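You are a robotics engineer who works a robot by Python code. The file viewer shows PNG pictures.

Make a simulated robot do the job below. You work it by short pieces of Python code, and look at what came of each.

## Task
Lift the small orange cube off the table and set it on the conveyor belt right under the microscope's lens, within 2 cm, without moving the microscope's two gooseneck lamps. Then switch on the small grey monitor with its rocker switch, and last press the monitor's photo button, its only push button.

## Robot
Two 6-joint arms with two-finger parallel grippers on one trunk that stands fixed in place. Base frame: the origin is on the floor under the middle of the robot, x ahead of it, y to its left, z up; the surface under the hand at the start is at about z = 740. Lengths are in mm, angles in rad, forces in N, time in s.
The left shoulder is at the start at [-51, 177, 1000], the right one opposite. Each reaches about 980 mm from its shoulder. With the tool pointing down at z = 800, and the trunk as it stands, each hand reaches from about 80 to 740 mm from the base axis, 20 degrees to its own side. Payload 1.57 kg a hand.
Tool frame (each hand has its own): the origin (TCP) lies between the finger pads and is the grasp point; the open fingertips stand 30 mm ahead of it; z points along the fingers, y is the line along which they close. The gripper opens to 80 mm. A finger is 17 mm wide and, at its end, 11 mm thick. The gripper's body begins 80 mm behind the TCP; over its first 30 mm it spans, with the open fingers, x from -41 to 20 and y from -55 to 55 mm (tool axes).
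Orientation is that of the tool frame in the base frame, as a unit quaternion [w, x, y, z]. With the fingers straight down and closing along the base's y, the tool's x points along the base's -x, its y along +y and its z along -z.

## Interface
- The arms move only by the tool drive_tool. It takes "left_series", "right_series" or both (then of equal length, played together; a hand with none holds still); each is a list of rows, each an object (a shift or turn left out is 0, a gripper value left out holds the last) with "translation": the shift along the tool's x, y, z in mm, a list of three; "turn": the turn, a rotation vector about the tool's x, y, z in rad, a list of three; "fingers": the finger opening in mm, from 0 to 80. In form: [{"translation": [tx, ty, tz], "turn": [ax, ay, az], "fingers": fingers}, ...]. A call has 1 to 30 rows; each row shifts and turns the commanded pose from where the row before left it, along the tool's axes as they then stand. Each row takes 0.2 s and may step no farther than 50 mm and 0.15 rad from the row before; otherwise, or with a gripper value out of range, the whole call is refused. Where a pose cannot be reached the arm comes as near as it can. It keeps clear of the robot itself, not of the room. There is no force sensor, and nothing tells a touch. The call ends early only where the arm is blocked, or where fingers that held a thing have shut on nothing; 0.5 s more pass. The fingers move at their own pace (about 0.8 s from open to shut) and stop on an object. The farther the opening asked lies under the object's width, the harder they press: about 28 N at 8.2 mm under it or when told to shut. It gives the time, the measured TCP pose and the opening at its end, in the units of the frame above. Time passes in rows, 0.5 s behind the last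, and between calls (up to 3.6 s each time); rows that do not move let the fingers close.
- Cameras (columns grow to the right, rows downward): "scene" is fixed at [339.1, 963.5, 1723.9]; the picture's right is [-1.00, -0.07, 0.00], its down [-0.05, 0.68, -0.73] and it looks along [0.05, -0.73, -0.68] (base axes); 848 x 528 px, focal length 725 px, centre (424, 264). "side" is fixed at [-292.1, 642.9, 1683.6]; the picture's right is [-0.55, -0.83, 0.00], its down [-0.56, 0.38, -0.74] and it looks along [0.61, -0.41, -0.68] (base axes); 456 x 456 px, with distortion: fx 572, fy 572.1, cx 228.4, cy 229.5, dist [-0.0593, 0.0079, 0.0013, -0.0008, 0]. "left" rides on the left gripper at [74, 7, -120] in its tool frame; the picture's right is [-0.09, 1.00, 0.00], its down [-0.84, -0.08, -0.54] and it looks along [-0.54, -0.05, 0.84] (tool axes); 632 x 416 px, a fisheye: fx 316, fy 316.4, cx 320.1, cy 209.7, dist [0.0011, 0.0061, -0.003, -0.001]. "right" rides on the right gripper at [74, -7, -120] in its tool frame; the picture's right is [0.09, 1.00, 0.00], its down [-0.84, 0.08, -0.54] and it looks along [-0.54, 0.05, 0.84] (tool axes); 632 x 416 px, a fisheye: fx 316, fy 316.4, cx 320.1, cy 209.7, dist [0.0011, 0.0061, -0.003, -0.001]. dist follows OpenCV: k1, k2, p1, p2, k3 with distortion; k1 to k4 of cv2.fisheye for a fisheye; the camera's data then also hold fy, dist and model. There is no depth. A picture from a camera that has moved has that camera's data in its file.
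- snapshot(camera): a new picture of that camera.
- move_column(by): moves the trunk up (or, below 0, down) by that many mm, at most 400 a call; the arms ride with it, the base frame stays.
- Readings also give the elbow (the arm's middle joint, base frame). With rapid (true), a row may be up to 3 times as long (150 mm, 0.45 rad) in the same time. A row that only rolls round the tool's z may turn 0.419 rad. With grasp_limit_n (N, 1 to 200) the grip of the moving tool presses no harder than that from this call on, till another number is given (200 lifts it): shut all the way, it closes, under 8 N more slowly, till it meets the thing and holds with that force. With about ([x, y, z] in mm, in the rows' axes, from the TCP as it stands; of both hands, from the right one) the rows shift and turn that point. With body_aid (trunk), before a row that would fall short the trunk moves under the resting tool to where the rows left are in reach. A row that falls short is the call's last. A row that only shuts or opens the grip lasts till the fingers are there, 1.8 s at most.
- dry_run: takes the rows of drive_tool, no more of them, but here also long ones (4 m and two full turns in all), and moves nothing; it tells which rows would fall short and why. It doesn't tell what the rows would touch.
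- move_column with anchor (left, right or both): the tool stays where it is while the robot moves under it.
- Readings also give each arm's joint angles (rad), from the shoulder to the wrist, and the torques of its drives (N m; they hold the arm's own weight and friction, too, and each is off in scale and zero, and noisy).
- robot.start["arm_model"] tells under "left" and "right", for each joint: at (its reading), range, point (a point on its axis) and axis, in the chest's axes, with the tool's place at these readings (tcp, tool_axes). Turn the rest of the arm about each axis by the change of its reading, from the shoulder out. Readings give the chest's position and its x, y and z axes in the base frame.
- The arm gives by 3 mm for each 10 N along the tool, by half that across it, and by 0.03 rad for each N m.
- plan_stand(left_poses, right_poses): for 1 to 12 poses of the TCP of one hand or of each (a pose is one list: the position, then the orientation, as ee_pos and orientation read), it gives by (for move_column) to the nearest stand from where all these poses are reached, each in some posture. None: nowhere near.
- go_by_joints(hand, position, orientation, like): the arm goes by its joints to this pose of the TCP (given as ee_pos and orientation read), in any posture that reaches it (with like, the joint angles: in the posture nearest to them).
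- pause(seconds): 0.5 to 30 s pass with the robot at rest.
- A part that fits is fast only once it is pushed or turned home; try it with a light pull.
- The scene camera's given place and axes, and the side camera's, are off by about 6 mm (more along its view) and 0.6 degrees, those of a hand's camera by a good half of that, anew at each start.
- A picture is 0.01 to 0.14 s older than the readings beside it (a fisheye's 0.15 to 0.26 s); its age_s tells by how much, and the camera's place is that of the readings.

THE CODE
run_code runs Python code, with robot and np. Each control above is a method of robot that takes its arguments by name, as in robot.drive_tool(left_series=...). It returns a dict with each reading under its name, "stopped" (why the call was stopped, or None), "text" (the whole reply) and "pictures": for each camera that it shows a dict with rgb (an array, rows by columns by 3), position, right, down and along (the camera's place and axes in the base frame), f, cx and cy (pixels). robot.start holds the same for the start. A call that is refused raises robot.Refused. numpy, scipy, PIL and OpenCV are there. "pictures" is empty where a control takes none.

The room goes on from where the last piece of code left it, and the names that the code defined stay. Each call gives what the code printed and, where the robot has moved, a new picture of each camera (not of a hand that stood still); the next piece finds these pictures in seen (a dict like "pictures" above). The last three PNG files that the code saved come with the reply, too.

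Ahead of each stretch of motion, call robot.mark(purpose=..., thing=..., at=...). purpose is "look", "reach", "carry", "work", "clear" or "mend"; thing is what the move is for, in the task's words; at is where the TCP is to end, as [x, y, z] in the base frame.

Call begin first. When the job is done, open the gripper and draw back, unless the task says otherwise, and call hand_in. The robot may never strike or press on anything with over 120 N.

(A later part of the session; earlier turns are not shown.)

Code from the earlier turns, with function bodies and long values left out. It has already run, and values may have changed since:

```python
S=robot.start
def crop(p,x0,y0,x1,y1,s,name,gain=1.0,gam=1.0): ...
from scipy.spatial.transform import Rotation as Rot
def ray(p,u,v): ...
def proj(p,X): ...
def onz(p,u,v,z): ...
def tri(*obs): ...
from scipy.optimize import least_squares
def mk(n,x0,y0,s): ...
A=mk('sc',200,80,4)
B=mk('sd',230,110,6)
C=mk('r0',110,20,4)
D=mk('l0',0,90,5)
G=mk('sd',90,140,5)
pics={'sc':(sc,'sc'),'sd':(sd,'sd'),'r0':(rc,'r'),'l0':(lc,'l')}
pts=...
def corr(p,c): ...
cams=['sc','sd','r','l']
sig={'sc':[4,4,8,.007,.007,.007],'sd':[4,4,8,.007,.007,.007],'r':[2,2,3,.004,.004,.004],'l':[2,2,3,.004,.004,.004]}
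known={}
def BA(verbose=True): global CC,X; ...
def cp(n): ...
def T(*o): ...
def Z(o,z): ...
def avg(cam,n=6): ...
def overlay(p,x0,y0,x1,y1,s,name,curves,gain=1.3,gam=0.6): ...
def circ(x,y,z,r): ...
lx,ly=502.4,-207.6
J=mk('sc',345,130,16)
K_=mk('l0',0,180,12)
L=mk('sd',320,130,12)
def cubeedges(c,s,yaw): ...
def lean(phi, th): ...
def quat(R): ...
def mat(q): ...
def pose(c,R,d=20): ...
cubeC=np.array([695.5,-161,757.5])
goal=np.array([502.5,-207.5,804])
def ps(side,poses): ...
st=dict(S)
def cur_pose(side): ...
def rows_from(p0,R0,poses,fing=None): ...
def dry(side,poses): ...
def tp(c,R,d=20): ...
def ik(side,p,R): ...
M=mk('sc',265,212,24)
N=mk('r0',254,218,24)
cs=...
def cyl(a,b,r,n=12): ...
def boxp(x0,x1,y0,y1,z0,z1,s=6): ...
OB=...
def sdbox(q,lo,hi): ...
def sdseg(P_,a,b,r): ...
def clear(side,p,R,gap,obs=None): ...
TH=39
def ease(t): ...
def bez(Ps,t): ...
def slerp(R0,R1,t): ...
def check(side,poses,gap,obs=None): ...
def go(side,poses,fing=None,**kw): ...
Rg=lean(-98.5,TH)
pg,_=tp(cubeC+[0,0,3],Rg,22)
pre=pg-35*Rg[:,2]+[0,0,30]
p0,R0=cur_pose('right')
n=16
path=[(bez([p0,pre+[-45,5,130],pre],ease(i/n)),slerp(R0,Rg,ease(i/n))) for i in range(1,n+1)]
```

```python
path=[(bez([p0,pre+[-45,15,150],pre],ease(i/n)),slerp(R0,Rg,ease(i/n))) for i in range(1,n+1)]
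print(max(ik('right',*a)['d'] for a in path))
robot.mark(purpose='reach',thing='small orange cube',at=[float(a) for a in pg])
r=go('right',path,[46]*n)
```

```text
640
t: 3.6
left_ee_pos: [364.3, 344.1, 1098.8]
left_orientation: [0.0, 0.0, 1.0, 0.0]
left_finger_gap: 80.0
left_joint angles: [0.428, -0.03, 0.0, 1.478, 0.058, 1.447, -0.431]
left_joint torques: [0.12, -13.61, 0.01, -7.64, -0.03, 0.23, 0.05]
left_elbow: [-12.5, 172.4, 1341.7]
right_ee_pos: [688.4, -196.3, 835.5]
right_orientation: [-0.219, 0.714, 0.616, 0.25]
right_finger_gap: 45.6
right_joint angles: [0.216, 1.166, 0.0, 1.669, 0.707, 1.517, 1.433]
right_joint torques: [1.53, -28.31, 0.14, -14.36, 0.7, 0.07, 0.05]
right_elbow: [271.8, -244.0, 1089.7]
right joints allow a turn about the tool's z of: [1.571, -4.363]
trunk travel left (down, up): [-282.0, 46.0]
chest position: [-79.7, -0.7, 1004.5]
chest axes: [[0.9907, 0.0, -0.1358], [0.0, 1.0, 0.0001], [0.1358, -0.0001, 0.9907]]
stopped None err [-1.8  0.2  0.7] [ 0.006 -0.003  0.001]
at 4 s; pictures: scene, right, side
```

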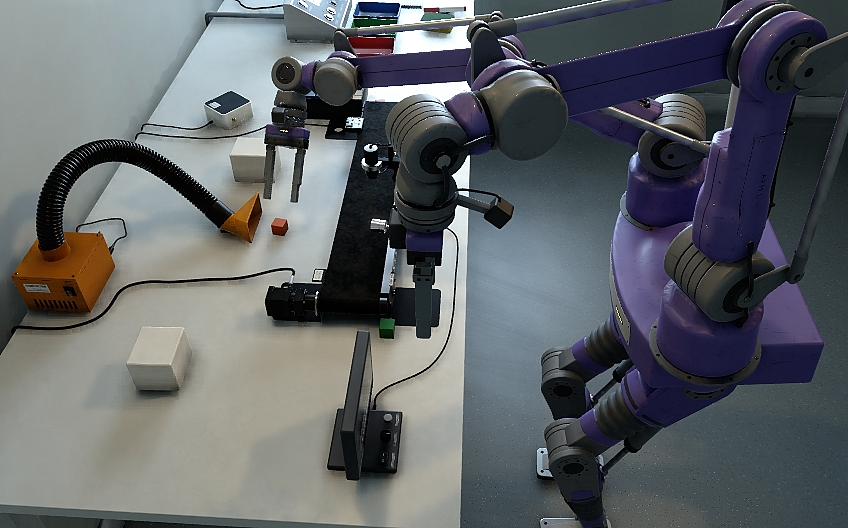

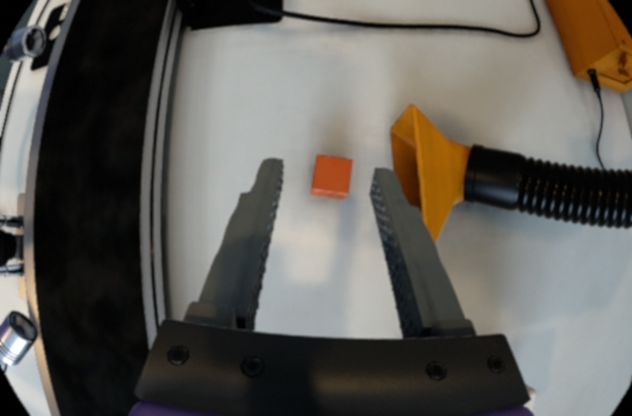

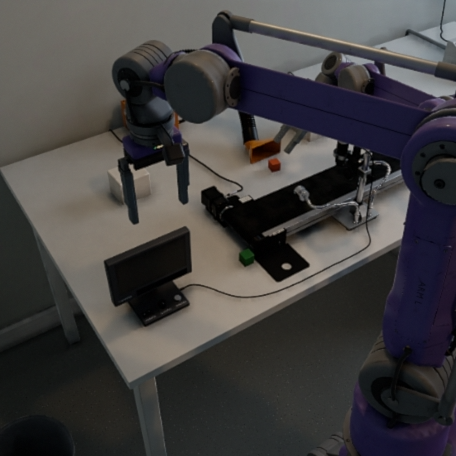

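```python
pics['r1']=(seen['right'],'r');sc1=seen['scene'];sd1=seen['side']
crop(seen['right'],240,90,470,260,5,'a.png',1.3,0.8)
p,R=cur_pose('right')
def fing(p,R,gap):
    out=[]
    for s in (1,-1):
        g=gap/2
        out.append((np.array([[8.5,s*g,30],[8.5,s*(g+11),30],[-8.5,s*(g+11),30],[-8.5,s*g,30],[8.5,s*g,30],[8.5,s*g,-30]])@R.T+p,(0,255,0)))
    return out
overlay(corr(sc1,CC['sc']),240,160,320,245,12,'b.png',fing(p,R,45.6),1,0.8)
crop(seen['right'],0,0,200,416,3,'c.png',1.5,0.6)
```

```text
at 4 s; pictures: a.png, b.png, c.png
```

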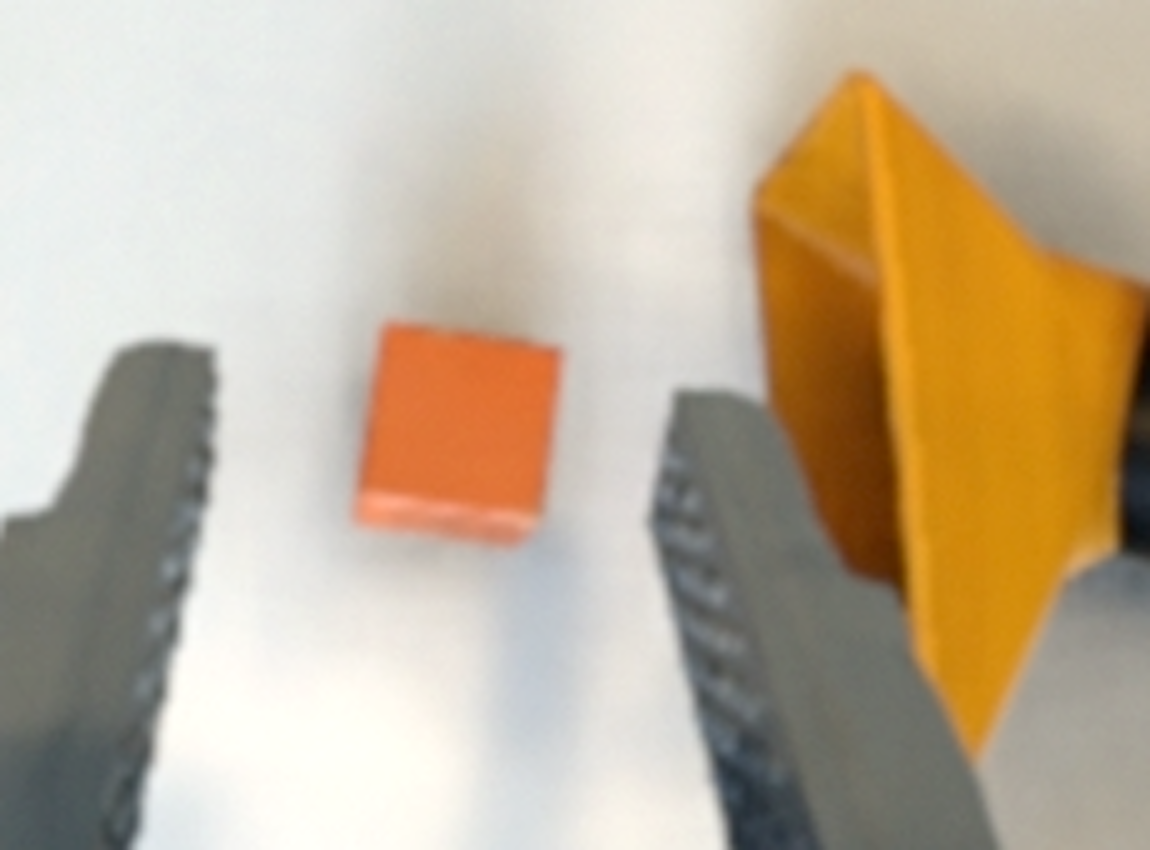

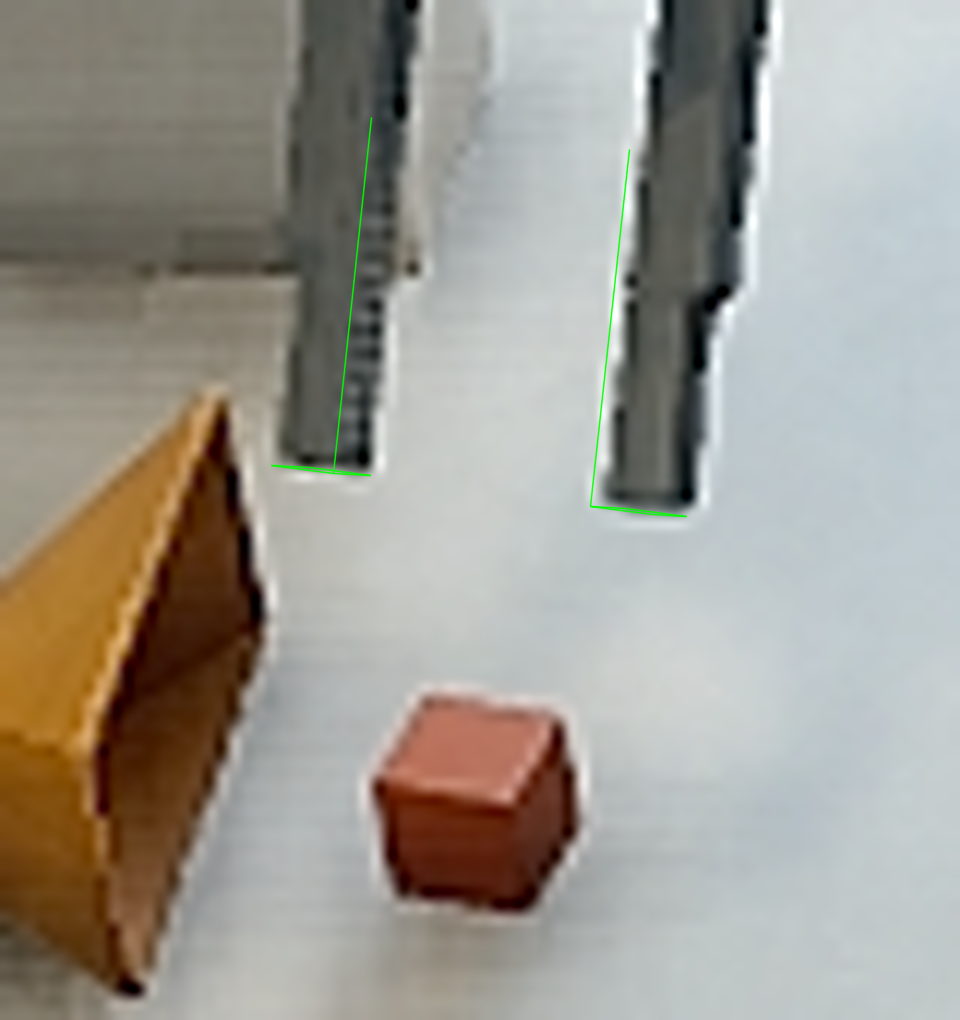

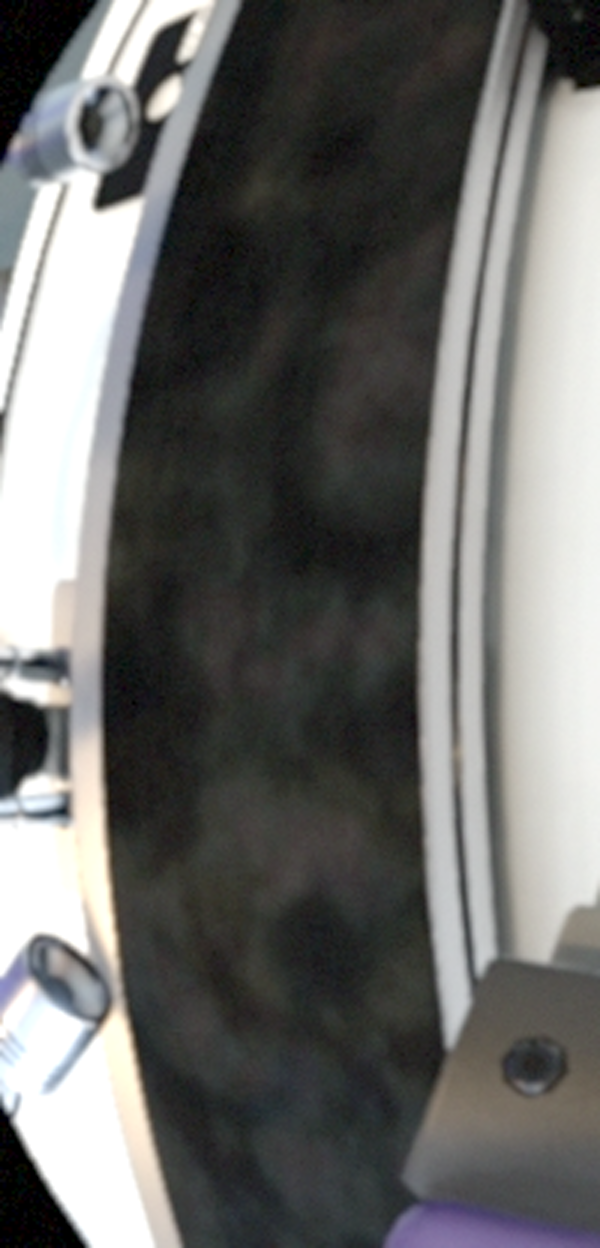

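```python
O=mk('r1',240,90,5);Q=mk('sc',240,160,12);U=mk('r1',0,0,3)
pts['cube']=[Q(470,750),B(265,307),C(632,867),O(461,418)]
pts['hoodTL'].append(O(862,68));pts['hoodBL'].append(O(754,195));pts['hoodTR'].append(O(972,770))
pts['lampLf']=[A(683,577),U(103,123),C(910,515)]
pts['fR1']=[Q(340,465),O(676,391)];known['fR1']=(p+R@[8.5,22.8,30],np.array([1.2,1.2,1.2]))
pts['fR2']=[Q(603,502),O(216,347)];known['fR2']=(p+R@[8.5,-22.8,30],np.array([1.2,1.2,1.2]))
print(known['fR1'][0],known['fR2'][0])
BA()
zc=X['cube'][2]
cs=[Z(O(*a),zc) for a in [(385,322),(564,346),(543,513),(357,490)]];print(cs)
for i in range(4):
    d=cs[(i+1)%4]-cs[i];print(np.linalg.norm(d),(np.degrees(np.arctan2(d[1],d[0]))+45)%90-45)
for z in (788,792,796):
  print(z,'belt far edge',[a[0] for a in (Z(A(520,715),z),Z(A(620,270),z),Z(C(700,632),z),Z(C(100,595),z),Z(B(400,435),z),Z(D(500,703),z),Z(U(420,600),z),Z(U(458,200),z))])
  print('   near edge',[a[0] for a in (Z(C(700,358),z),Z(C(50,347),z),Z(B(400,648),z),Z(A(740,740),z),Z(U(108,600),z),Z(U(143,300),z))])
print('lampR front',T(U(68,978),C(285,440)),T(U(35,1030),C(268,465),K_(355,480)))
```

```text
[ 714.56  -174.429  817.351] [ 669.442 -167.82   817.567]
sc [ 9.243  1.472 -7.949] [-0.033  4.887  1.61 ]
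sd [-0.424 -1.733 -6.74 ] [-2.937  0.026 -5.351]
r [-4.698 -0.575 -0.823] [ 1.328 -0.458 -4.387]
l [-0.847 -1.538  1.295] [ 5.777 -1.801  3.896]
cube [ 698.4 -167.3  763.4] [('sc', 0.4), ('sd', 1.0), ('r0', 0.5), ('r1', 0.5)]
green [446.4 101.1 766.5] [('sc', 0.4), ('sd', 0.2), ('r0', 0.2), ('l0', 0.7)]
hole [383.8  34.  741.1] [('sd', 0.2), ('r0', 0.3), ('l0', 0.3)]
hoodTR [ 753.1 -220.9  795. ] [('sc', 0.9), ('sd', 1.8), ('r0', 3.0), ('l0', 1.7), ('r1', 1.8)]
hoodTL [ 753.2 -127.   789.5] [('sc', 1.6), ('sd', 0.5), ('r0', 0.9), ('l0', 0.9), ('r1', 0.3)]
hoodBL [ 751.7 -127.1  740.7] [('sc', 0.6), ('sd', 0.2), ('r0', 1.0), ('l0', 1.1), ('r1', 0.8)]
hoodBR [ 752.6 -227.2  741.4] [('sc', 0.1), ('sd', 0.3), ('r0', 0.2), ('l0', 0.4)]
button [427.  294.3 756.6] [('sc', 0.1), ('l0', 0.3), ('sd', 0.2), ('r0', 0.4)]
baseFR [406.  278.7 749.7] [('sc', 0.1), ('l0', 0.2), ('sd', 0.2), ('r0', 0.2)]
baseFL [405.9 383.5 751.3] [('sc', 0.4), ('l0', 0.5), ('sd', 0.3), ('r0', 0.6)]
monTLf [456.4 420.6 901.8] [('sc', 0.2), ('l0', 0.1), ('sd', 0.4)]
monTLb [473.1 420.8 900.6] [('sc', 0.2), ('l0', 0.3), ('sd', 0.3)]
monTRf [456.4 241.3 901.3] [('sc', 0.1), ('sd', 0.5), ('r0', 0.4)]
monTRb [472.7 241.2 900.7] [('sc', 0.7), ('sd', 0.5), ('r0', 0.4)]
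rockI [427.2 363.3 756.2] [('sc', 0.2), ('l0', 0.3), ('sd', 0.5)]
rockO [427.2 373.  755. ] [('sc', 0.2), ('l0', 0.2), ('sd', 0.5)]
scopetop [ 504.5 -213.9  924.9] [('sc', 0.4), ('r0', 0.1), ('l0', 0.4)]
label [583.5  11.5 791.1] [('sc', 0.2), ('sd', 0.1), ('r0', 0.0), ('l0', 0.4)]
plateFar [ 663.3 -528.5  733.7] [('sc', 0.0), ('r0', 0.0)]
gold [ 893.4 -555.1  760.8] [('sc', 0.1), ('r0', 0.1), ('l0', 0.2)]
mbaseL [ 393.5 -165.6  746.9] [('sd', 0.4), ('r0', 0.9), ('l0', 0.8)]
railend_in [463.   50.3 791.1] [('sc', 0.9), ('sd', 0.6), ('r0', 0.4), ('l0', 0.6)]
fL [ 364.5  395.7 1068.3] [('sc', 0.1)]
fL2 [ 364.2  390.4 1068.5] [('sd', 0.2)]
fL3 [ 364.2  298.7 1068.6] [('sd', 0.0)]
lampLf [494.4 -72.4 846.2] [('sc', 1.1), ('r1', 0.7), ('r0', 0.6)]
fR1 [ 715.3 -177.3  816.8] [('sc', 0.4), ('r1', 0.3)]
fR2 [ 667.9 -170.2  817. ] [('sc', 0.9), ('r1', 0.5)]
[array([ 688.6, -153.3,  763.4]), array([ 713.3, -158. ,  763.4]), array([ 708.4, -181.4,  763.4]), array([ 683.2, -176.8,  763.4])]
25.143189932862466 -10.773638187776186
23.907530194480568 -11.826943522873222
25.6164009962367 -10.344857481475202
24.11244491958457 -12.941185865987805
788 belt far edge [np.float64(570.0), np.float64(571.6), np.float64(569.0), np.float64(569.5), np.float64(569.7), np.float64(568.8), np.float64(570.1), np.float64(571.3)]
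   near edge [np.float64(466.6), np.float64(466.0), np.float64(462.3), np.float64(463.4), np.float64(465.2), np.float64(463.2)]
792 belt far edge [np.float64(569.0), np.float64(570.6), np.float64(567.0), np.float64(567.4), np.float64(565.9), np.float64(566.2), np.float64(572.4), np.float64(573.5)]
   near edge [np.float64(465.5), np.float64(465.0), np.float64(458.9), np.float64(462.8), np.float64(469.7), np.float64(467.7)]
796 belt far edge [np.float64(568.0), np.float64(569.5), np.float64(564.9), np.float64(565.3), np.float64(562.1), np.float64(563.6), np.float64(574.6), np.float64(575.7)]
   near edge [np.float64(464.5), np.float64(463.9), np.float64(455.6), np.float64(462.2), np.float64(474.2), np.float64(472.3)]
lampR front (array([ 487.3, -267.5,  830.3]), [6.1, 6.1]) (array([ 492.4, -271.4,  843.8]), [1.9, 3.4, 2.4])
at 4 s; pictures: none, as the robot has not moved
```

```python
pts['hoodTR']=pts['hoodTR'][:4]
pts['fR1']=[Q(356,467)];known['fR1']=(p+R@[0,22.8,30],np.array([1.2,1.2,1.2]))
pts['fR2']=[Q(652,505)];known['fR2']=(p+R@[0,-28.3,30],np.array([1.2,1.2,1.2]))
BA()
overlay(cp('r1'),170,100,480,340,4,'a.png',fing(p,R,45.6),1.5,0.7)
overlay(corr(sd1,CC['sd']),255,115,325,185,14,'b.png',fing(p,R,45.6),1.3,0.8)
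zc=X['cube'][2]
cs=[Z(O(*a),zc) for a in [(385,322),(564,346),(543,513),(357,490)]];print(cs)
for i in range(4):
    d=cs[(i+1)%4]-cs[i];print(np.linalg.norm(d),(np.degrees(np.arctan2(d[1],d[0]))+45)%90-45)
def beltz():
 for z in (785,788,791,794):
  print(z,'far',np.array([a[0] for a in (Z(A(520,715),z),Z(A(620,270),z),Z(C(700,632),z),Z(C(100,595),z),Z(B(400,435),z),Z(D(500,703),z),Z(U(420,600),z),Z(U(458,200),z))]),'near',np.array([a[0] for a in (Z(C(700,358),z),Z(C(50,347),z),Z(B(400,648),z),Z(A(740,740),z),Z(U(108,600),z),Z(U(143,300),z))]))
beltz()
```

```text
sc [ 8.214  1.353 -7.476] [-0.348  5.664  1.152]
sd [-0.959 -2.339 -6.549] [-3.802  0.692 -4.21 ]
r [-4.096  0.323 -0.669] [ 4.447 -2.644 -4.2  ]
l [-0.965 -1.281  1.893] [ 6.874 -2.167  4.934]
cube [ 698.5 -167.5  762.5] [('sc', 0.3), ('sd', 0.7), ('r0', 0.2), ('r1', 0.3)]
green [446.3 100.9 765.8] [('sc', 0.5), ('sd', 0.2), ('r0', 0.2), ('l0', 0.8)]
hole [383.5  33.9 740.5] [('sd', 0.1), ('r0', 0.3), ('l0', 0.3)]
hoodTR [ 752.4 -226.7  789.8] [('sc', 0.4), ('sd', 0.3), ('r0', 0.3), ('l0', 0.3)]
hoodTL [ 753.4 -127.1  788.8] [('sc', 1.7), ('sd', 0.1), ('r0', 0.5), ('l0', 0.9), ('r1', 0.3)]
hoodBL [ 751.7 -127.3  740. ] [('sc', 0.6), ('sd', 0.3), ('r0', 0.6), ('l0', 0.8), ('r1', 0.5)]
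hoodBR [ 752.7 -228.3  739.7] [('sc', 0.1), ('sd', 0.3), ('r0', 0.2), ('l0', 0.3)]
button [427.1 294.1 755.9] [('sc', 0.1), ('l0', 0.3), ('sd', 0.2), ('r0', 0.4)]
baseFR [406.  278.5 749. ] [('sc', 0.1), ('l0', 0.2), ('sd', 0.3), ('r0', 0.2)]
baseFL [406.1 383.3 750.7] [('sc', 0.5), ('l0', 0.5), ('sd', 0.4), ('r0', 0.7)]
monTLf [456.6 420.4 901.3] [('sc', 0.3), ('l0', 0.1), ('sd', 0.5)]
monTLb [473.4 420.5 900.1] [('sc', 0.2), ('l0', 0.2), ('sd', 0.3)]
monTRf [456.6 241.1 900.7] [('sc', 0.1), ('sd', 0.6), ('r0', 0.4)]
monTRb [473.  241.  900.2] [('sc', 0.6), ('sd', 0.6), ('r0', 0.3)]
rockI [427.3 363.2 755.7] [('sc', 0.2), ('l0', 0.3), ('sd', 0.5)]
rockO [427.3 372.8 754.5] [('sc', 0.2), ('l0', 0.2), ('sd', 0.5)]
scopetop [ 504.7 -214.3  924.1] [('sc', 0.4), ('r0', 0.1), ('l0', 0.5)]
label [583.5  11.1 790.1] [('sc', 0.3), ('sd', 0.1), ('r0', 0.1), ('l0', 0.4)]
plateFar [ 663.9 -531.7  731. ] [('sc', 0.1), ('r0', 0.1)]
gold [ 894.  -557.5  758.7] [('sc', 0.2), ('r0', 0.3), ('l0', 0.3)]
mbaseL [ 393.  -166.1  745.9] [('sd', 0.5), ('r0', 0.9), ('l0', 0.8)]
railend_in [462.8  50.1 790.4] [('sc', 0.8), ('sd', 0.7), ('r0', 0.4), ('l0', 0.6)]
fL [ 364.7  395.8 1068.3] [('sc', 0.2)]
fL2 [ 364.2  390.3 1068.5] [('sd', 0.2)]
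fL3 [ 364.   298.7 1068.5] [('sd', 0.1)]
lampLf [494.1 -72.5 846.4] [('sc', 0.8), ('r1', 0.6), ('r0', 0.8)]
fR1 [ 714.1 -181.   812.3] [('sc', 0.3)]
fR2 [ 662.7 -173.8  812.4] [('sc', 0.2)]
[array([ 688.7, -153.3,  762.5]), array([ 713.6, -158. ,  762.5]), array([ 708.6, -181.5,  762.5]), array([ 683.4, -176.9,  762.5])]
25.339692184397165 -10.689104671855404
24.026027553467927 -12.01147838636544
25.61640099623681 -10.344857481475174
24.18780684559889 -12.65727336722344
785 far [570.6 572.  570.  570.4 571.2 569.8 568.5 569.5] near [466.9 466.2 463.7 463.7 461.7 459.2]
788 far [569.8 571.2 568.4 568.8 568.3 567.8 570.2 571.2] near [466.2 465.4 461.2 463.2 465.  462.6]
791 far [569.1 570.5 566.9 567.3 565.5 565.9 571.9 572.9] near [465.4 464.6 458.7 462.8 468.4 466.1]
794 far [568.3 569.7 565.4 565.7 562.6 564.  573.6 574.5] near [464.6 463.8 456.2 462.4 471.8 469.5]
at 4 s; pictures: a.png, b.png
```

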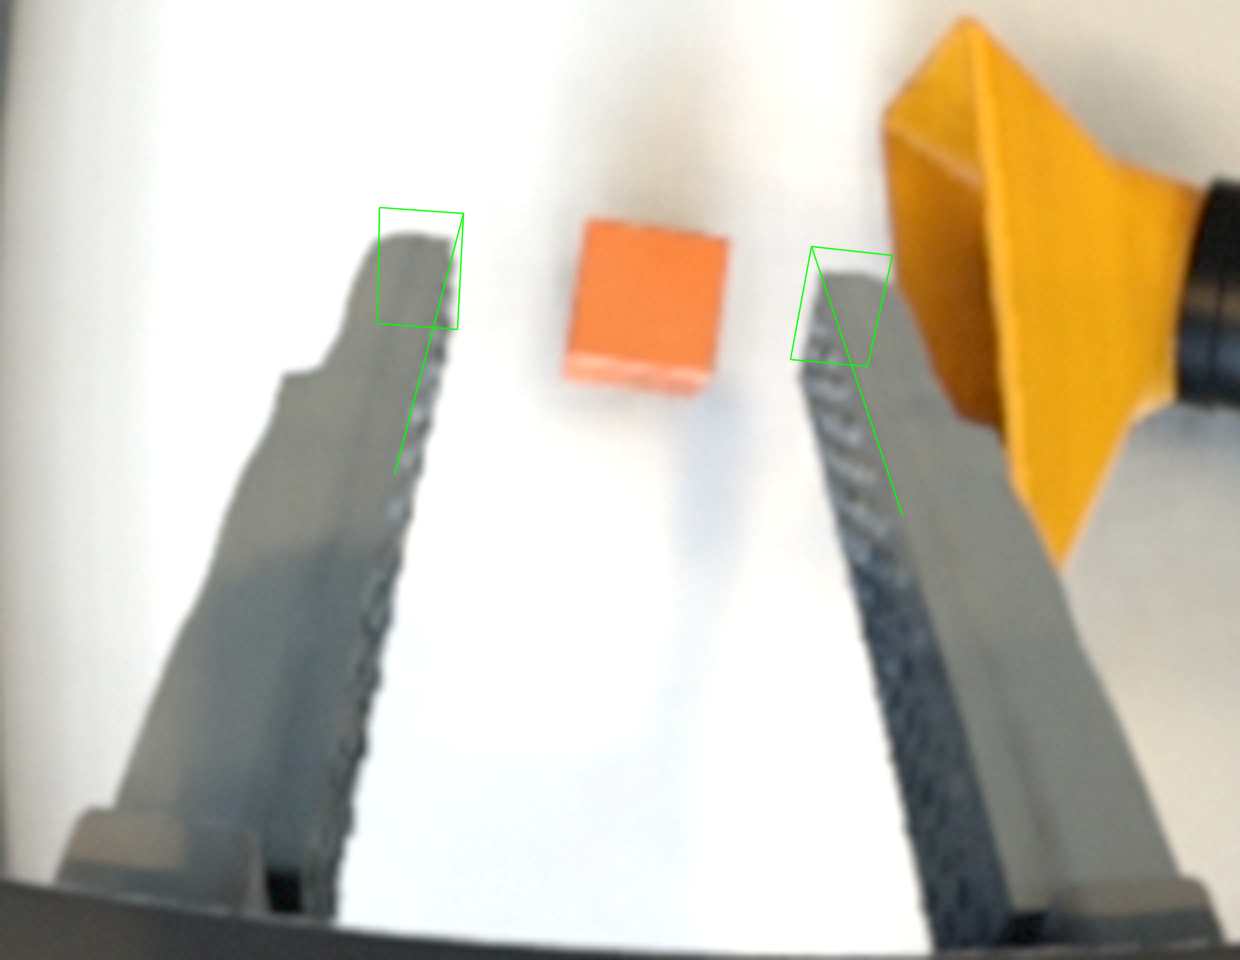

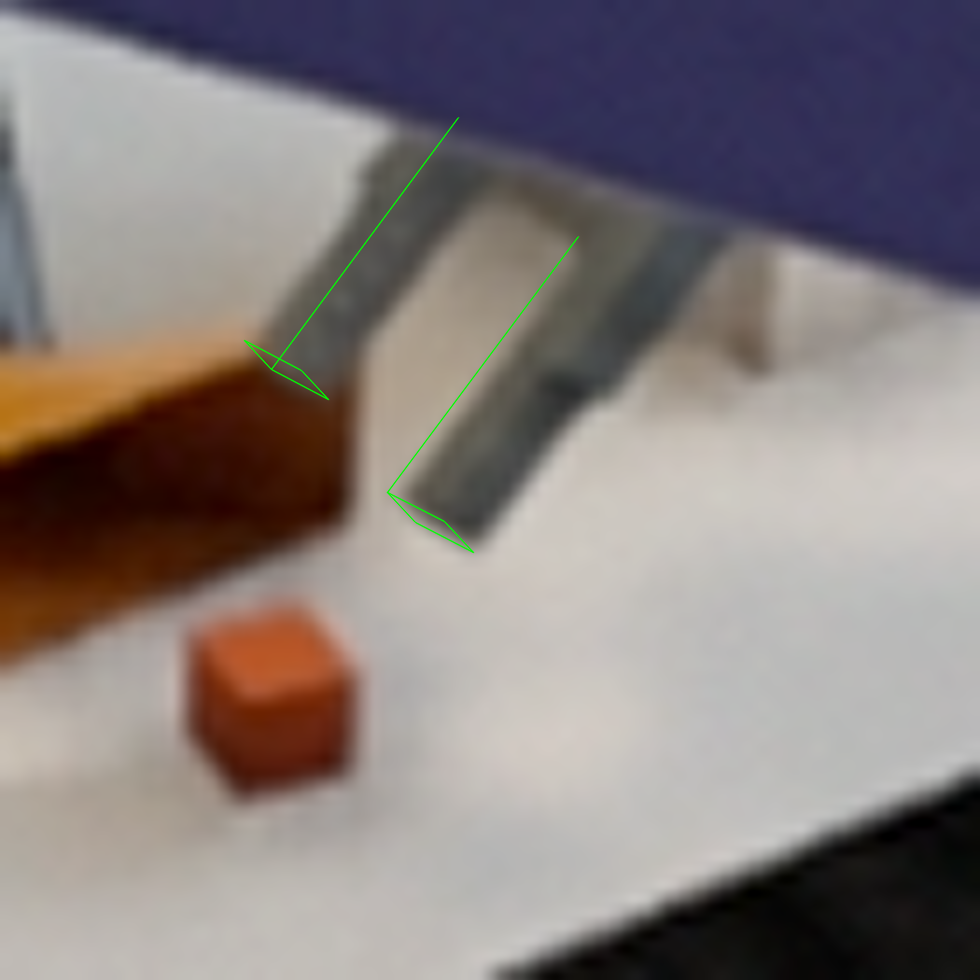

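```python
V=mk('sd',255,115,14)
pts['fR1']=[Q(356,467),O(663,455),V(310,380)];known['fR1']=(p+R@[0,23.5,29],np.array([1.2,1.2,1.2]))
pts['fR2']=[Q(617,503),O(213,412)];known['fR2']=(p+R@[0,-23.5,29],np.array([1.2,1.2,1.2]))
pts['hoodTL'][0]=Q(88,748)
rel=[('cube','green',2,0,.7),('plateFar','hole',2,1,1.5),('green','hole',2,24,1.2),('baseFR','baseFL',2,0,1),('monTLf','monTRf',2,0,.5),('hoodTL','hoodTR',2,0,.7)]
def BA(verbose=True):
    global CC,X,PC
    names=list(pts);hp=[n for n in pics if pics[n][1] in 'rl'];m=24+6*len(hp)
    X0=np.array([tri(*[(pics[n][0],u,v) for n,u,v in pts[k]])[0] if len(pts[k])>1 else known[k][0] for k in names])
    def res(x,det=False):
        cc={c:x[6*i:6*i+6] for i,c in enumerate(cams)};pc={n:x[24+6*i:30+6*i] for i,n in enumerate(hp)}
        Xs=x[m:].reshape(-1,3);r=[];d={}
        pr={n:proj(corr(p_,cc[c]+pc.get(n,0)),Xs) for n,(p_,c) in pics.items()}
        for j,k in enumerate(names):
            d[k]=[]
            for n,u,v in pts[k]:
                e=pr[n][j]-[u,v];r+=list(e/(1.5 if k[0]=='f' and n[0] in 'rl' else 0.6));d[k].append((n,round(float(np.linalg.norm(e)),1)))
            if k in known: r+=list((Xs[j]-known[k][0])/known[k][1])
        for a,b,i,v,s in rel: r.append((Xs[names.index(a),i]-Xs[names.index(b),i]-v)/s)
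        for c in cams: r+=list(cc[c]/sig[c])
        for n in hp: r+=list(pc[n]/[.6,.6,.6,.002,.002,.002])
        return (cc,pc,Xs,d) if det else np.array(r)
    s=least_squares(res,np.r_[np.zeros(m),X0.ravel()],loss='soft_l1',f_scale=2,x_scale=np.r_[np.tile([1,1,1,.002,.002,.002],m//6),np.ones(X0.size)])
    CC,PC,Xs,d=res(s.x,True);X=dict(zip(names,Xs))
    if verbose:
        print('cost',s.cost)
        for c in cams: print(c,CC[c][:3],CC[c][3:]*1000)
        for c in PC: print(c,PC[c][:3],PC[c][3:]*1000)
        for k in names: print(k,X[k].round(1),d[k],(X[k]-known[k][0]).round(1) if k in known else '')
def cp(n): return corr(pics[n][0],CC[pics[n][1]]+PC.get(n,0))
BA();beltz()
zc=X['cube'][2]
cs=[Z(O(*a),zc) for a in [(385,322),(564,346),(543,513),(357,490)]];print(cs)
for i in range(4):
    d=cs[(i+1)%4]-cs[i];print(np.linalg.norm(d),(np.degrees(np.arctan2(d[1],d[0]))+45)%90-45)
```

```text
cost 35.41153709597212
sc [ 7.055  2.819 -8.819] [1.131 6.886 2.614]
sd [-0.759 -1.305 -7.422] [-2.657  0.7   -5.485]
r [-4.115 -0.673 -0.696] [ 2.481 -2.081 -6.509]
l [-0.762 -1.477  1.673] [ 4.625 -2.709  3.641]
r0 [-0.083  0.151  0.299] [-0.767 -0.367  1.045]
l0 [-0.067 -0.125  0.065] [ 1.034 -0.65   0.847]
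r1 [-0.178 -0.213 -0.329] [ 1.429 -0.138 -2.764]
cube [ 698.  -166.9  765. ] [('sc', 0.3), ('sd', 0.6), ('r0', 0.1), ('r1', 0.2)] 
green [446.6 100.3 765.2] [('sc', 0.2), ('sd', 0.4), ('r0', 0.5), ('l0', 0.9)] 
hole [383.8  33.3 740.8] [('sd', 0.1), ('r0', 0.2), ('l0', 0.2)] [383.8  33.3  -0.2]
hoodTR [ 751.6 -226.2  791.6] [('sc', 0.3), ('sd', 0.2), ('r0', 0.3), ('l0', 0.3)] 
hoodTL [ 752.1 -126.8  791.5] [('sc', 1.6), ('sd', 0.4), ('r0', 0.5), ('l0', 1.2), ('r1', 0.3)] 
hoodBL [ 750.7 -126.7  742.4] [('sc', 0.6), ('sd', 0.3), ('r0', 0.5), ('l0', 0.8), ('r1', 0.4)] 
hoodBR [ 751.5 -227.5  742.3] [('sc', 0.1), ('sd', 0.2), ('r0', 0.1), ('l0', 0.3)] 
button [427.3 293.6 755.6] [('sc', 0.1), ('l0', 0.4), ('sd', 0.2), ('r0', 0.4)] 
baseFR [406.1 278.1 749.1] [('sc', 0.1), ('l0', 0.2), ('sd', 0.3), ('r0', 0.3)] 
baseFL [406.5 382.8 749.5] [('sc', 0.6), ('l0', 0.5), ('sd', 0.5), ('r0', 0.4)] 
monTLf [457.1 420.2 900.6] [('sc', 0.2), ('l0', 0.1), ('sd', 0.5)] 
monTLb [473.8 420.3 899.5] [('sc', 0.2), ('l0', 0.3), ('sd', 0.3)] 
monTRf [456.6 240.7 900.6] [('sc', 0.1), ('sd', 0.5), ('r0', 0.3)] 
monTRb [472.9 240.6 900. ] [('sc', 0.8), ('sd', 0.5), ('r0', 0.4)] 
rockI [427.7 362.7 755. ] [('sc', 0.1), ('l0', 0.3), ('sd', 0.5)] 
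rockO [427.7 372.4 753.8] [('sc', 0.2), ('l0', 0.2), ('sd', 0.5)] 
scopetop [ 503.9 -213.6  925.8] [('sc', 0.3), ('r0', 0.1), ('l0', 0.4)] 
label [583.3  10.8 791.1] [('sc', 0.2), ('sd', 0.2), ('r0', 0.0), ('l0', 0.4)] 
plateFar [ 659.2 -522.   741. ] [('sc', 0.6), ('r0', 0.4)] 
gold [ 890.9 -553.7  763.2] [('sc', 0.1), ('r0', 0.2), ('l0', 0.3)] 
mbaseL [ 393.3 -166.2  746.9] [('sd', 0.3), ('r0', 0.6), ('l0', 0.6)] 
railend_in [462.9  49.7 790.9] [('sc', 1.0), ('sd', 0.6), ('r0', 0.5), ('l0', 0.6)] 
fL [ 364.8  396.  1068.1] [('sc', 0.3)] [ 0.6  0.8 -0.6]
fL2 [ 364.1  390.3 1068.4] [('sd', 0.2)] [-0.1  0.6 -0.3]
fL3 [ 364.   298.6 1068.6] [('sd', 0.1)] [-0.2 -0.1 -0.1]
lampLf [493.9 -72.8 847. ] [('sc', 1.0), ('r1', 0.6), ('r0', 0.6)] 
fR1 [ 714.2 -182.5  813. ] [('sc', 0.0), ('r1', 0.3), ('sd', 0.4)] [ 0.  -0.8  0.2]
fR2 [ 667.3 -175.4  813.1] [('sc', 0.3), ('r1', 0.9)] [-0.4 -0.5  0. ]
785 far [570.4 571.2 570.6 571.3 572.3 570.4 568.2 568.7] near [467.5 467.  464.4 463.3 461.2 458.4]
788 far [569.6 570.5 569.  569.7 569.4 568.4 569.9 570.4] near [466.7 466.2 461.9 462.9 464.6 461.8]
791 far [568.8 569.7 567.5 568.2 566.6 566.5 571.6 572.1] near [465.9 465.4 459.4 462.5 468.  465.3]
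794 far [568.1 568.9 565.9 566.6 563.7 564.5 573.3 573.8] near [465.1 464.6 456.9 462.  471.4 468.7]
[array([ 688.4, -152.8,  765. ]), array([ 713. , -157.4,  765. ]), array([ 708.2, -180.7,  765. ]), array([ 683.2, -176.2,  765. ])]
25.026386075500415 -10.591527747971355
23.78928330152043 -11.640572213911653
25.401771591761076 -10.203973721731671
23.970815588961468 -12.528807709151351
at 4 s; pictures: none, as the robot has not moved
```

```python
cubeC=np.array([698.1,-166.7,752.5])
for k in OB: OB[k]=OB[k]+([3.5,-6.5,-5] if k in('hood','wbox') else [1.5,-5.5,-3])
Rg=lean(-100.5,TH);pg,_=tp(cubeC+[0,0,3],Rg,22)
p0,R0=cur_pose('right');n=5
path=[(bez([p0,pg-15*Rg[:,2]+[0,0,12],pg],ease(i/n)),slerp(R0,Rg,ease(i/n))) for i in range(1,n+1)]
for a in path: print(clear('right',*a,46),ik('right',*a)['d'])
robot.mark(purpose='reach',thing='small orange cube',at=[float(a) for a in pg])
r=go('right',path)
```

```text
{'scope': (71, 'hous'), 'lampL': (186, 'fing'), 'lampR': (118, 'hous'), 'belt': (84, 'fing'), 'hood': (25, 'tip'), 'wbox': (63, 'body')} 637
{'scope': (60, 'hous'), 'lampL': (188, 'fing'), 'lampR': (105, 'hous'), 'belt': (78, 'body'), 'hood': (21, 'tip'), 'wbox': (52, 'body')} 637
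{'scope': (49, 'hous'), 'lampL': (189, 'body'), 'lampR': (92, 'hous'), 'belt': (68, 'body'), 'hood': (18, 'fing'), 'wbox': (44, 'body')} 637
{'scope': (42, 'hous'), 'lampL': (182, 'fore'), 'lampR': (81, 'hous'), 'belt': (62, 'body'), 'hood': (16, 'fing'), 'wbox': (40, 'body')} 636
{'scope': (37, 'hous'), 'lampL': (176, 'fore'), 'lampR': (75, 'hous'), 'belt': (59, 'body'), 'hood': (15, 'fing'), 'wbox': (37, 'body')} 636
t: 5.0
left_ee_pos: [364.3, 344.2, 1098.7]
left_orientation: [0.0, 0.0, 1.0, 0.0]
left_finger_gap: 80.0
left_joint angles: [0.428, -0.03, 0.0, 1.478, 0.056, 1.447, -0.431]
left_joint torques: [0.27, -12.94, 0.21, -7.74, -0.04, 0.16, 0.06]
left_elbow: [-12.5, 172.4, 1341.7]
right_ee_pos: [696.8, -181.1, 773.6]
right_orientation: [-0.213, 0.725, 0.602, 0.257]
right_finger_gap: 45.6
right_joint angles: [0.192, 1.258, 0.0, 1.772, 0.712, 1.471, 1.478]
right_joint torques: [1.35, -28.65, 0.3, -14.14, 0.59, 0.13, 0.01]
right_elbow: [280.3, -239.2, 1061.0]
right joints allow a turn about the tool's z of: [1.396, -4.363]
trunk travel left (down, up): [-282.0, 46.0]
chest position: [-79.7, -0.6, 1004.5]
chest axes: [[0.9907, 0.0, -0.1358], [0.0, 1.0, 0.0], [0.1358, 0.0, 0.9907]]
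stopped None err [ 1.2 -0.8  1. ] [-0.002  0.     0.001]
at 5 s; pictures: scene, right, side
```

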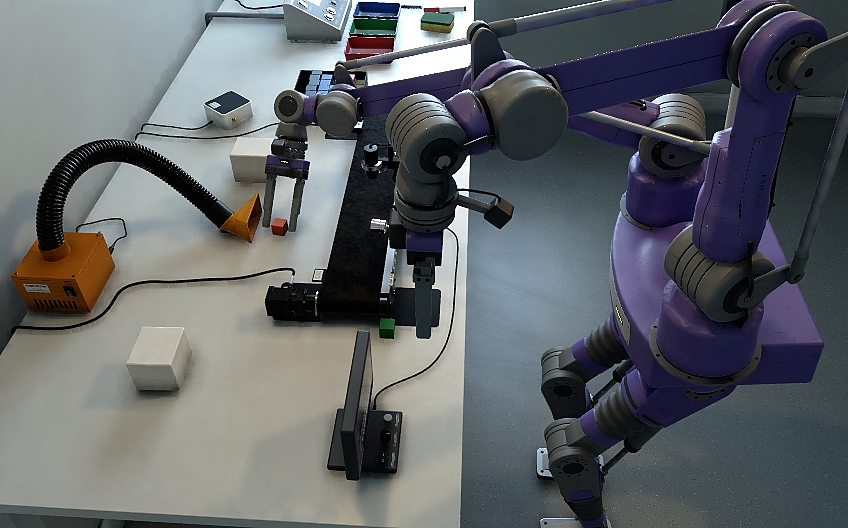

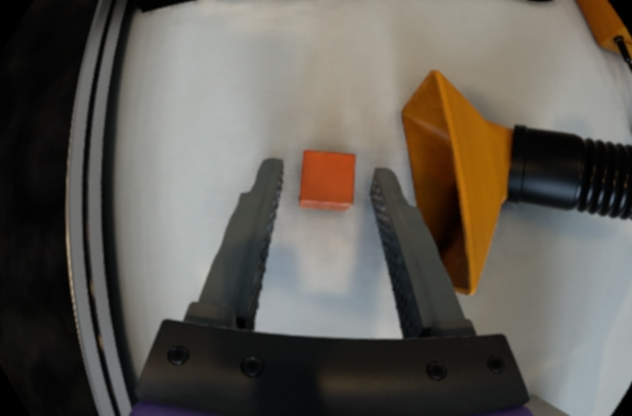

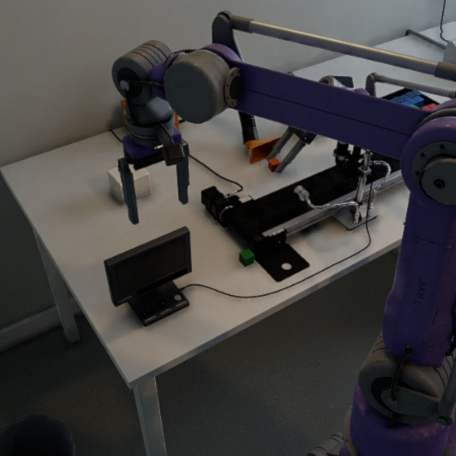

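```python
pics['r2']=(seen['right'],'r')
r=robot.drive_tool(right_series=[{'fingers':0}],grasp_limit_n=18);st.update(r);print(r['text'])
p,R=cur_pose('right')
cub_t=R.T@(cubeC-p);print('cube in tool',cub_t)
Rgrasp=R.copy()
overlay(corr(r['pictures']['right'],CC['r']),250,110,410,250,6,'a.png',cubeedges(cubeC,25,-10.5),1.4,0.8)
overlay(corr(r['pictures']['side'],CC['sd']),250,120,320,190,12,'b.png',[],1.4,0.8)
```

```text
t: 6.4
left_ee_pos: [364.2, 344.2, 1098.7]
left_orientation: [0.0, 0.0, 1.0, 0.0]
left_finger_gap: 80.0
left_joint angles: [0.428, -0.03, 0.0, 1.48, 0.056, 1.447, -0.431]
left_joint torques: [0.46, -13.04, 0.04, -7.85, -0.04, 0.18, 0.01]
left_elbow: [-12.5, 172.4, 1341.7]
right_ee_pos: [696.7, -181.2, 773.6]
right_orientation: [-0.213, 0.725, 0.602, 0.257]
right_finger_gap: 25.4
right_joint angles: [0.192, 1.258, 0.0, 1.773, 0.712, 1.471, 1.478]
right_joint torques: [1.15, -28.18, 0.32, -14.3, 0.66, 0.12, 0.05]
right_elbow: [280.3, -239.2, 1061.0]
right joints allow a turn about the tool's z of: [1.396, -4.363]
trunk travel left (down, up): [-282.0, 46.0]
chest position: [-79.9, -0.6, 1004.5]
chest axes: [[0.9908, 0.0, -0.1357], [0.0, 1.0, 0.0], [0.1357, 0.0, 0.9908]]
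cube in tool [-2.006 -1.304 25.528]
Traceback (most recent call last):
  File "code18", line 7, in <module>
    overlay(corr(r['pictures']['right'],CC['r']),250,110,410,250,6,'a.png',cubeedges(cubeC,25,-10.5),1.4,0.8)
                 ~~~~~~~~~~~~~^^^^^^^^^
KeyError: 'right'
at 6 s; pictures: scene, right, side
```

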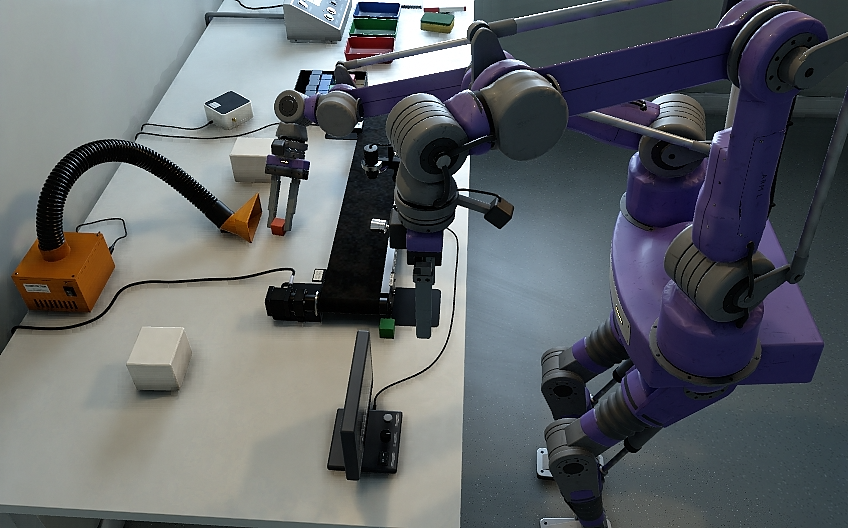

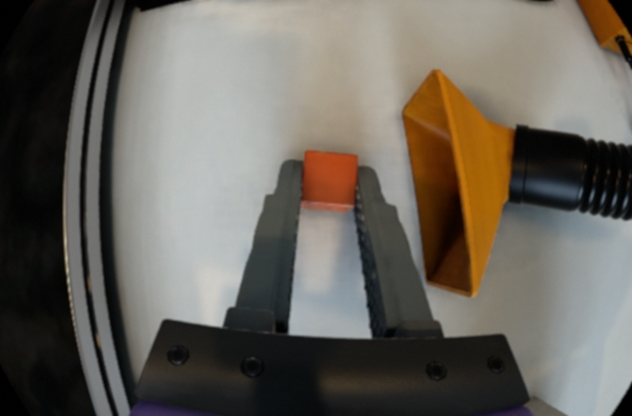

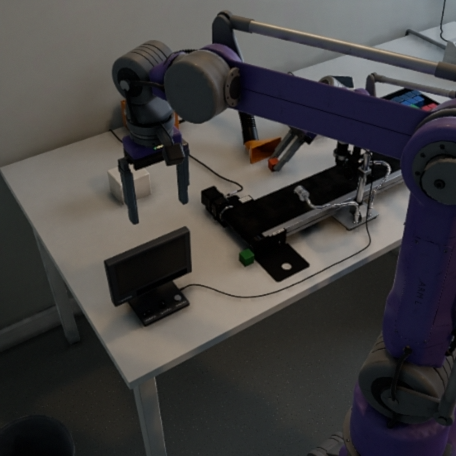

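```python
pics['r3']=(seen['right'],'r')
cub_t=np.array([-2,0,25.5])
goal=np.array([504,-213.5,788+12.5]);PH=48
Rp=Rot.from_euler('z',PH+100.5,degrees=True).as_matrix()@Rgrasp
hv=np.array([np.cos(np.radians(PH)),np.sin(np.radians(PH)),0])
prep=goal+45*hv+[0,0,20]
p0,R0=cur_pose('right');c0=p0+R0@cub_t
n=26;path=[]
for i in range(1,n+1):
    t=i/n
    s=np.clip((i-2)/(n-2),0,1);s=0.35*(s*s*(3-2*s))+0.65*s
    Rr=lean(-100.5+s*(PH+100.5),TH-22*np.sin(np.pi*s))
    c=c0+(prep-c0)*s;u=min(i/6,1)
    c[2]=c0[2]+(845-c0[2])*np.sin(u*np.pi/2)-(845-prep[2])*np.clip((i-14)/(n-14),0,1)**2
    path.append((c-Rr@cub_t,Rr))
check('right',path,26)
print(Rot.from_matrix(Rp.T@path[-1][1]).as_rotvec())
```

```text
rows 26 max step 23.9 0.127
0 [ 697. -181.  798.] 636 [0.71 1.47 1.48] [((26, 'tip'), 'hood'), ((49, 'hous'), 'scope'), ((52, 'body'), 'wbox')]
1 [ 697. -181.  820.] 636 [0.71 1.47 1.48] [((27, 'tip'), 'hood'), ((61, 'hous'), 'scope'), ((66, 'body'), 'wbox')]
2 [ 693. -181.  839.] 643 [0.67 1.51 1.43] [((37, 'tip'), 'hood'), ((79, 'hous'), 'scope'), ((87, 'body'), 'wbox')]
3 [ 689. -181.  855.] 650 [0.62 1.55 1.37] [((49, 'tip'), 'hood'), ((89, 'fore'), 'scope'), ((101, 'tip'), 'belt')]
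4 [ 684. -180.  864.] 656 [0.57 1.58 1.3 ] [((60, 'tip'), 'hood'), ((88, 'fore'), 'scope'), ((100, 'tip'), 'belt')]
5 [ 679. -180.  868.] 660.2264675454912 [0. 0. 0.] [((67, 'tip'), 'hood'), ((96, 'tip'), 'belt'), ((112, 'body'), 'scope')]
6 [ 673. -179.  869.] 662.4091777786857 [0. 0. 0.] [((72, 'tip'), 'hood'), ((92, 'tip'), 'belt'), ((109, 'body'), 'scope')]
7 [ 667. -178.  869.] 662.6688960319898 [0. 0. 0.] [((78, 'tip'), 'hood'), ((87, 'tip'), 'belt'), ((106, 'body'), 'scope')]
8 [ 660. -177.  869.] 661.0272773531822 [0. 0. 0.] [((81, 'tip'), 'belt'), ((84, 'tip'), 'hood'), ((102, 'body'), 'scope')]
9 [ 653. -177.  870.] 658 [0.29 1.67 0.86] [((76, 'tip'), 'belt'), ((92, 'tip'), 'hood'), ((95, 'fore'), 'scope')]
10 [ 645. -176.  870.] 653 [0.24 1.68 0.76] [((71, 'tip'), 'belt'), ((94, 'fing'), 'scope'), ((100, 'tip'), 'hood')]
11 [ 637. -176.  870.] 648 [0.2  1.69 0.65] [((67, 'tip'), 'belt'), ((88, 'fing'), 'scope'), ((108, 'tip'), 'hood')]
12 [ 630. -176.  870.] 643 [0.16 1.69 0.53] [((64, 'tip'), 'belt'), ((81, 'fing'), 'scope'), ((118, 'tip'), 'hood')]
13 [ 622. -176.  870.] 638 [0.13 1.71 0.42] [((61, 'tip'), 'belt'), ((76, 'fing'), 'scope'), ((114, 'tip'), 'lampR')]
14 [ 614. -176.  870.] 634 [0.09 1.72 0.3 ] [((59, 'tip'), 'belt'), ((70, 'fing'), 'scope'), ((108, 'tip'), 'lampR')]
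15 [ 606. -176.  869.] 631 [0.06 1.74 0.19] [((57, 'tip'), 'belt'), ((66, 'fing'), 'scope'), ((102, 'tip'), 'lampR')]
16 [ 599. -176.  868.] 629 [0.03 1.77 0.08] [((54, 'tip'), 'belt'), ((62, 'fing'), 'scope'), ((96, 'tip'), 'lampR')]
17 [ 592. -176.  867.] 628 [-0.01  1.8  -0.03] [((51, 'tip'), 'belt'), ((59, 'fing'), 'scope'), ((91, 'tip'), 'lampR')]
18 [ 585. -175.  865.] 626 [-0.06  1.83 -0.14] [((46, 'tip'), 'belt'), ((56, 'fing'), 'scope'), ((87, 'tip'), 'lampR')]
19 [ 579. -175.  863.] 625 [-0.11  1.86 -0.24] [((44, 'tip'), 'belt'), ((52, 'fing'), 'scope'), ((82, 'tip'), 'lampR')]
20 [ 572. -174.  860.] 623 [-0.16  1.89 -0.34] [((42, 'tip'), 'belt'), ((49, 'fing'), 'scope'), ((79, 'tip'), 'lampR')]
21 [ 566. -173.  857.] 619 [-0.22  1.91 -0.43] [((39, 'tip'), 'belt'), ((46, 'fing'), 'scope'), ((76, 'tip'), 'lampR')]
22 [ 560. -172.  854.] 615 [-0.29  1.93 -0.52] [((36, 'tip'), 'belt'), ((44, 'fing'), 'scope'), ((74, 'tip'), 'lampR')]
23 [ 554. -171.  850.] 610 [-0.35  1.95 -0.6 ] [((33, 'tip'), 'belt'), ((43, 'tip'), 'scope'), ((72, 'tip'), 'lampR')]
24 [ 549. -170.  846.] 604 [-0.41  1.96 -0.67] [((29, 'tip'), 'belt'), ((41, 'fing'), 'scope'), ((70, 'fing'), 'lampL')]
25 [ 544. -169.  842.] 597 [-0.46  1.96 -0.73] [((25, 'tip'), 'belt'), ((41, 'fing'), 'scope'), ((62, 'body'), 'lampL')]
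right hand would fall short: row 7 (row 7: the arm is stretched; short by 1.0 mm and 0.052 rad; another posture of the arm reaches the last pose; with body_aid the robot looks for a place from which the rows are in reach)
[ 0.002 -0.    -0.001]
at 6 s; pictures: scene, side
```

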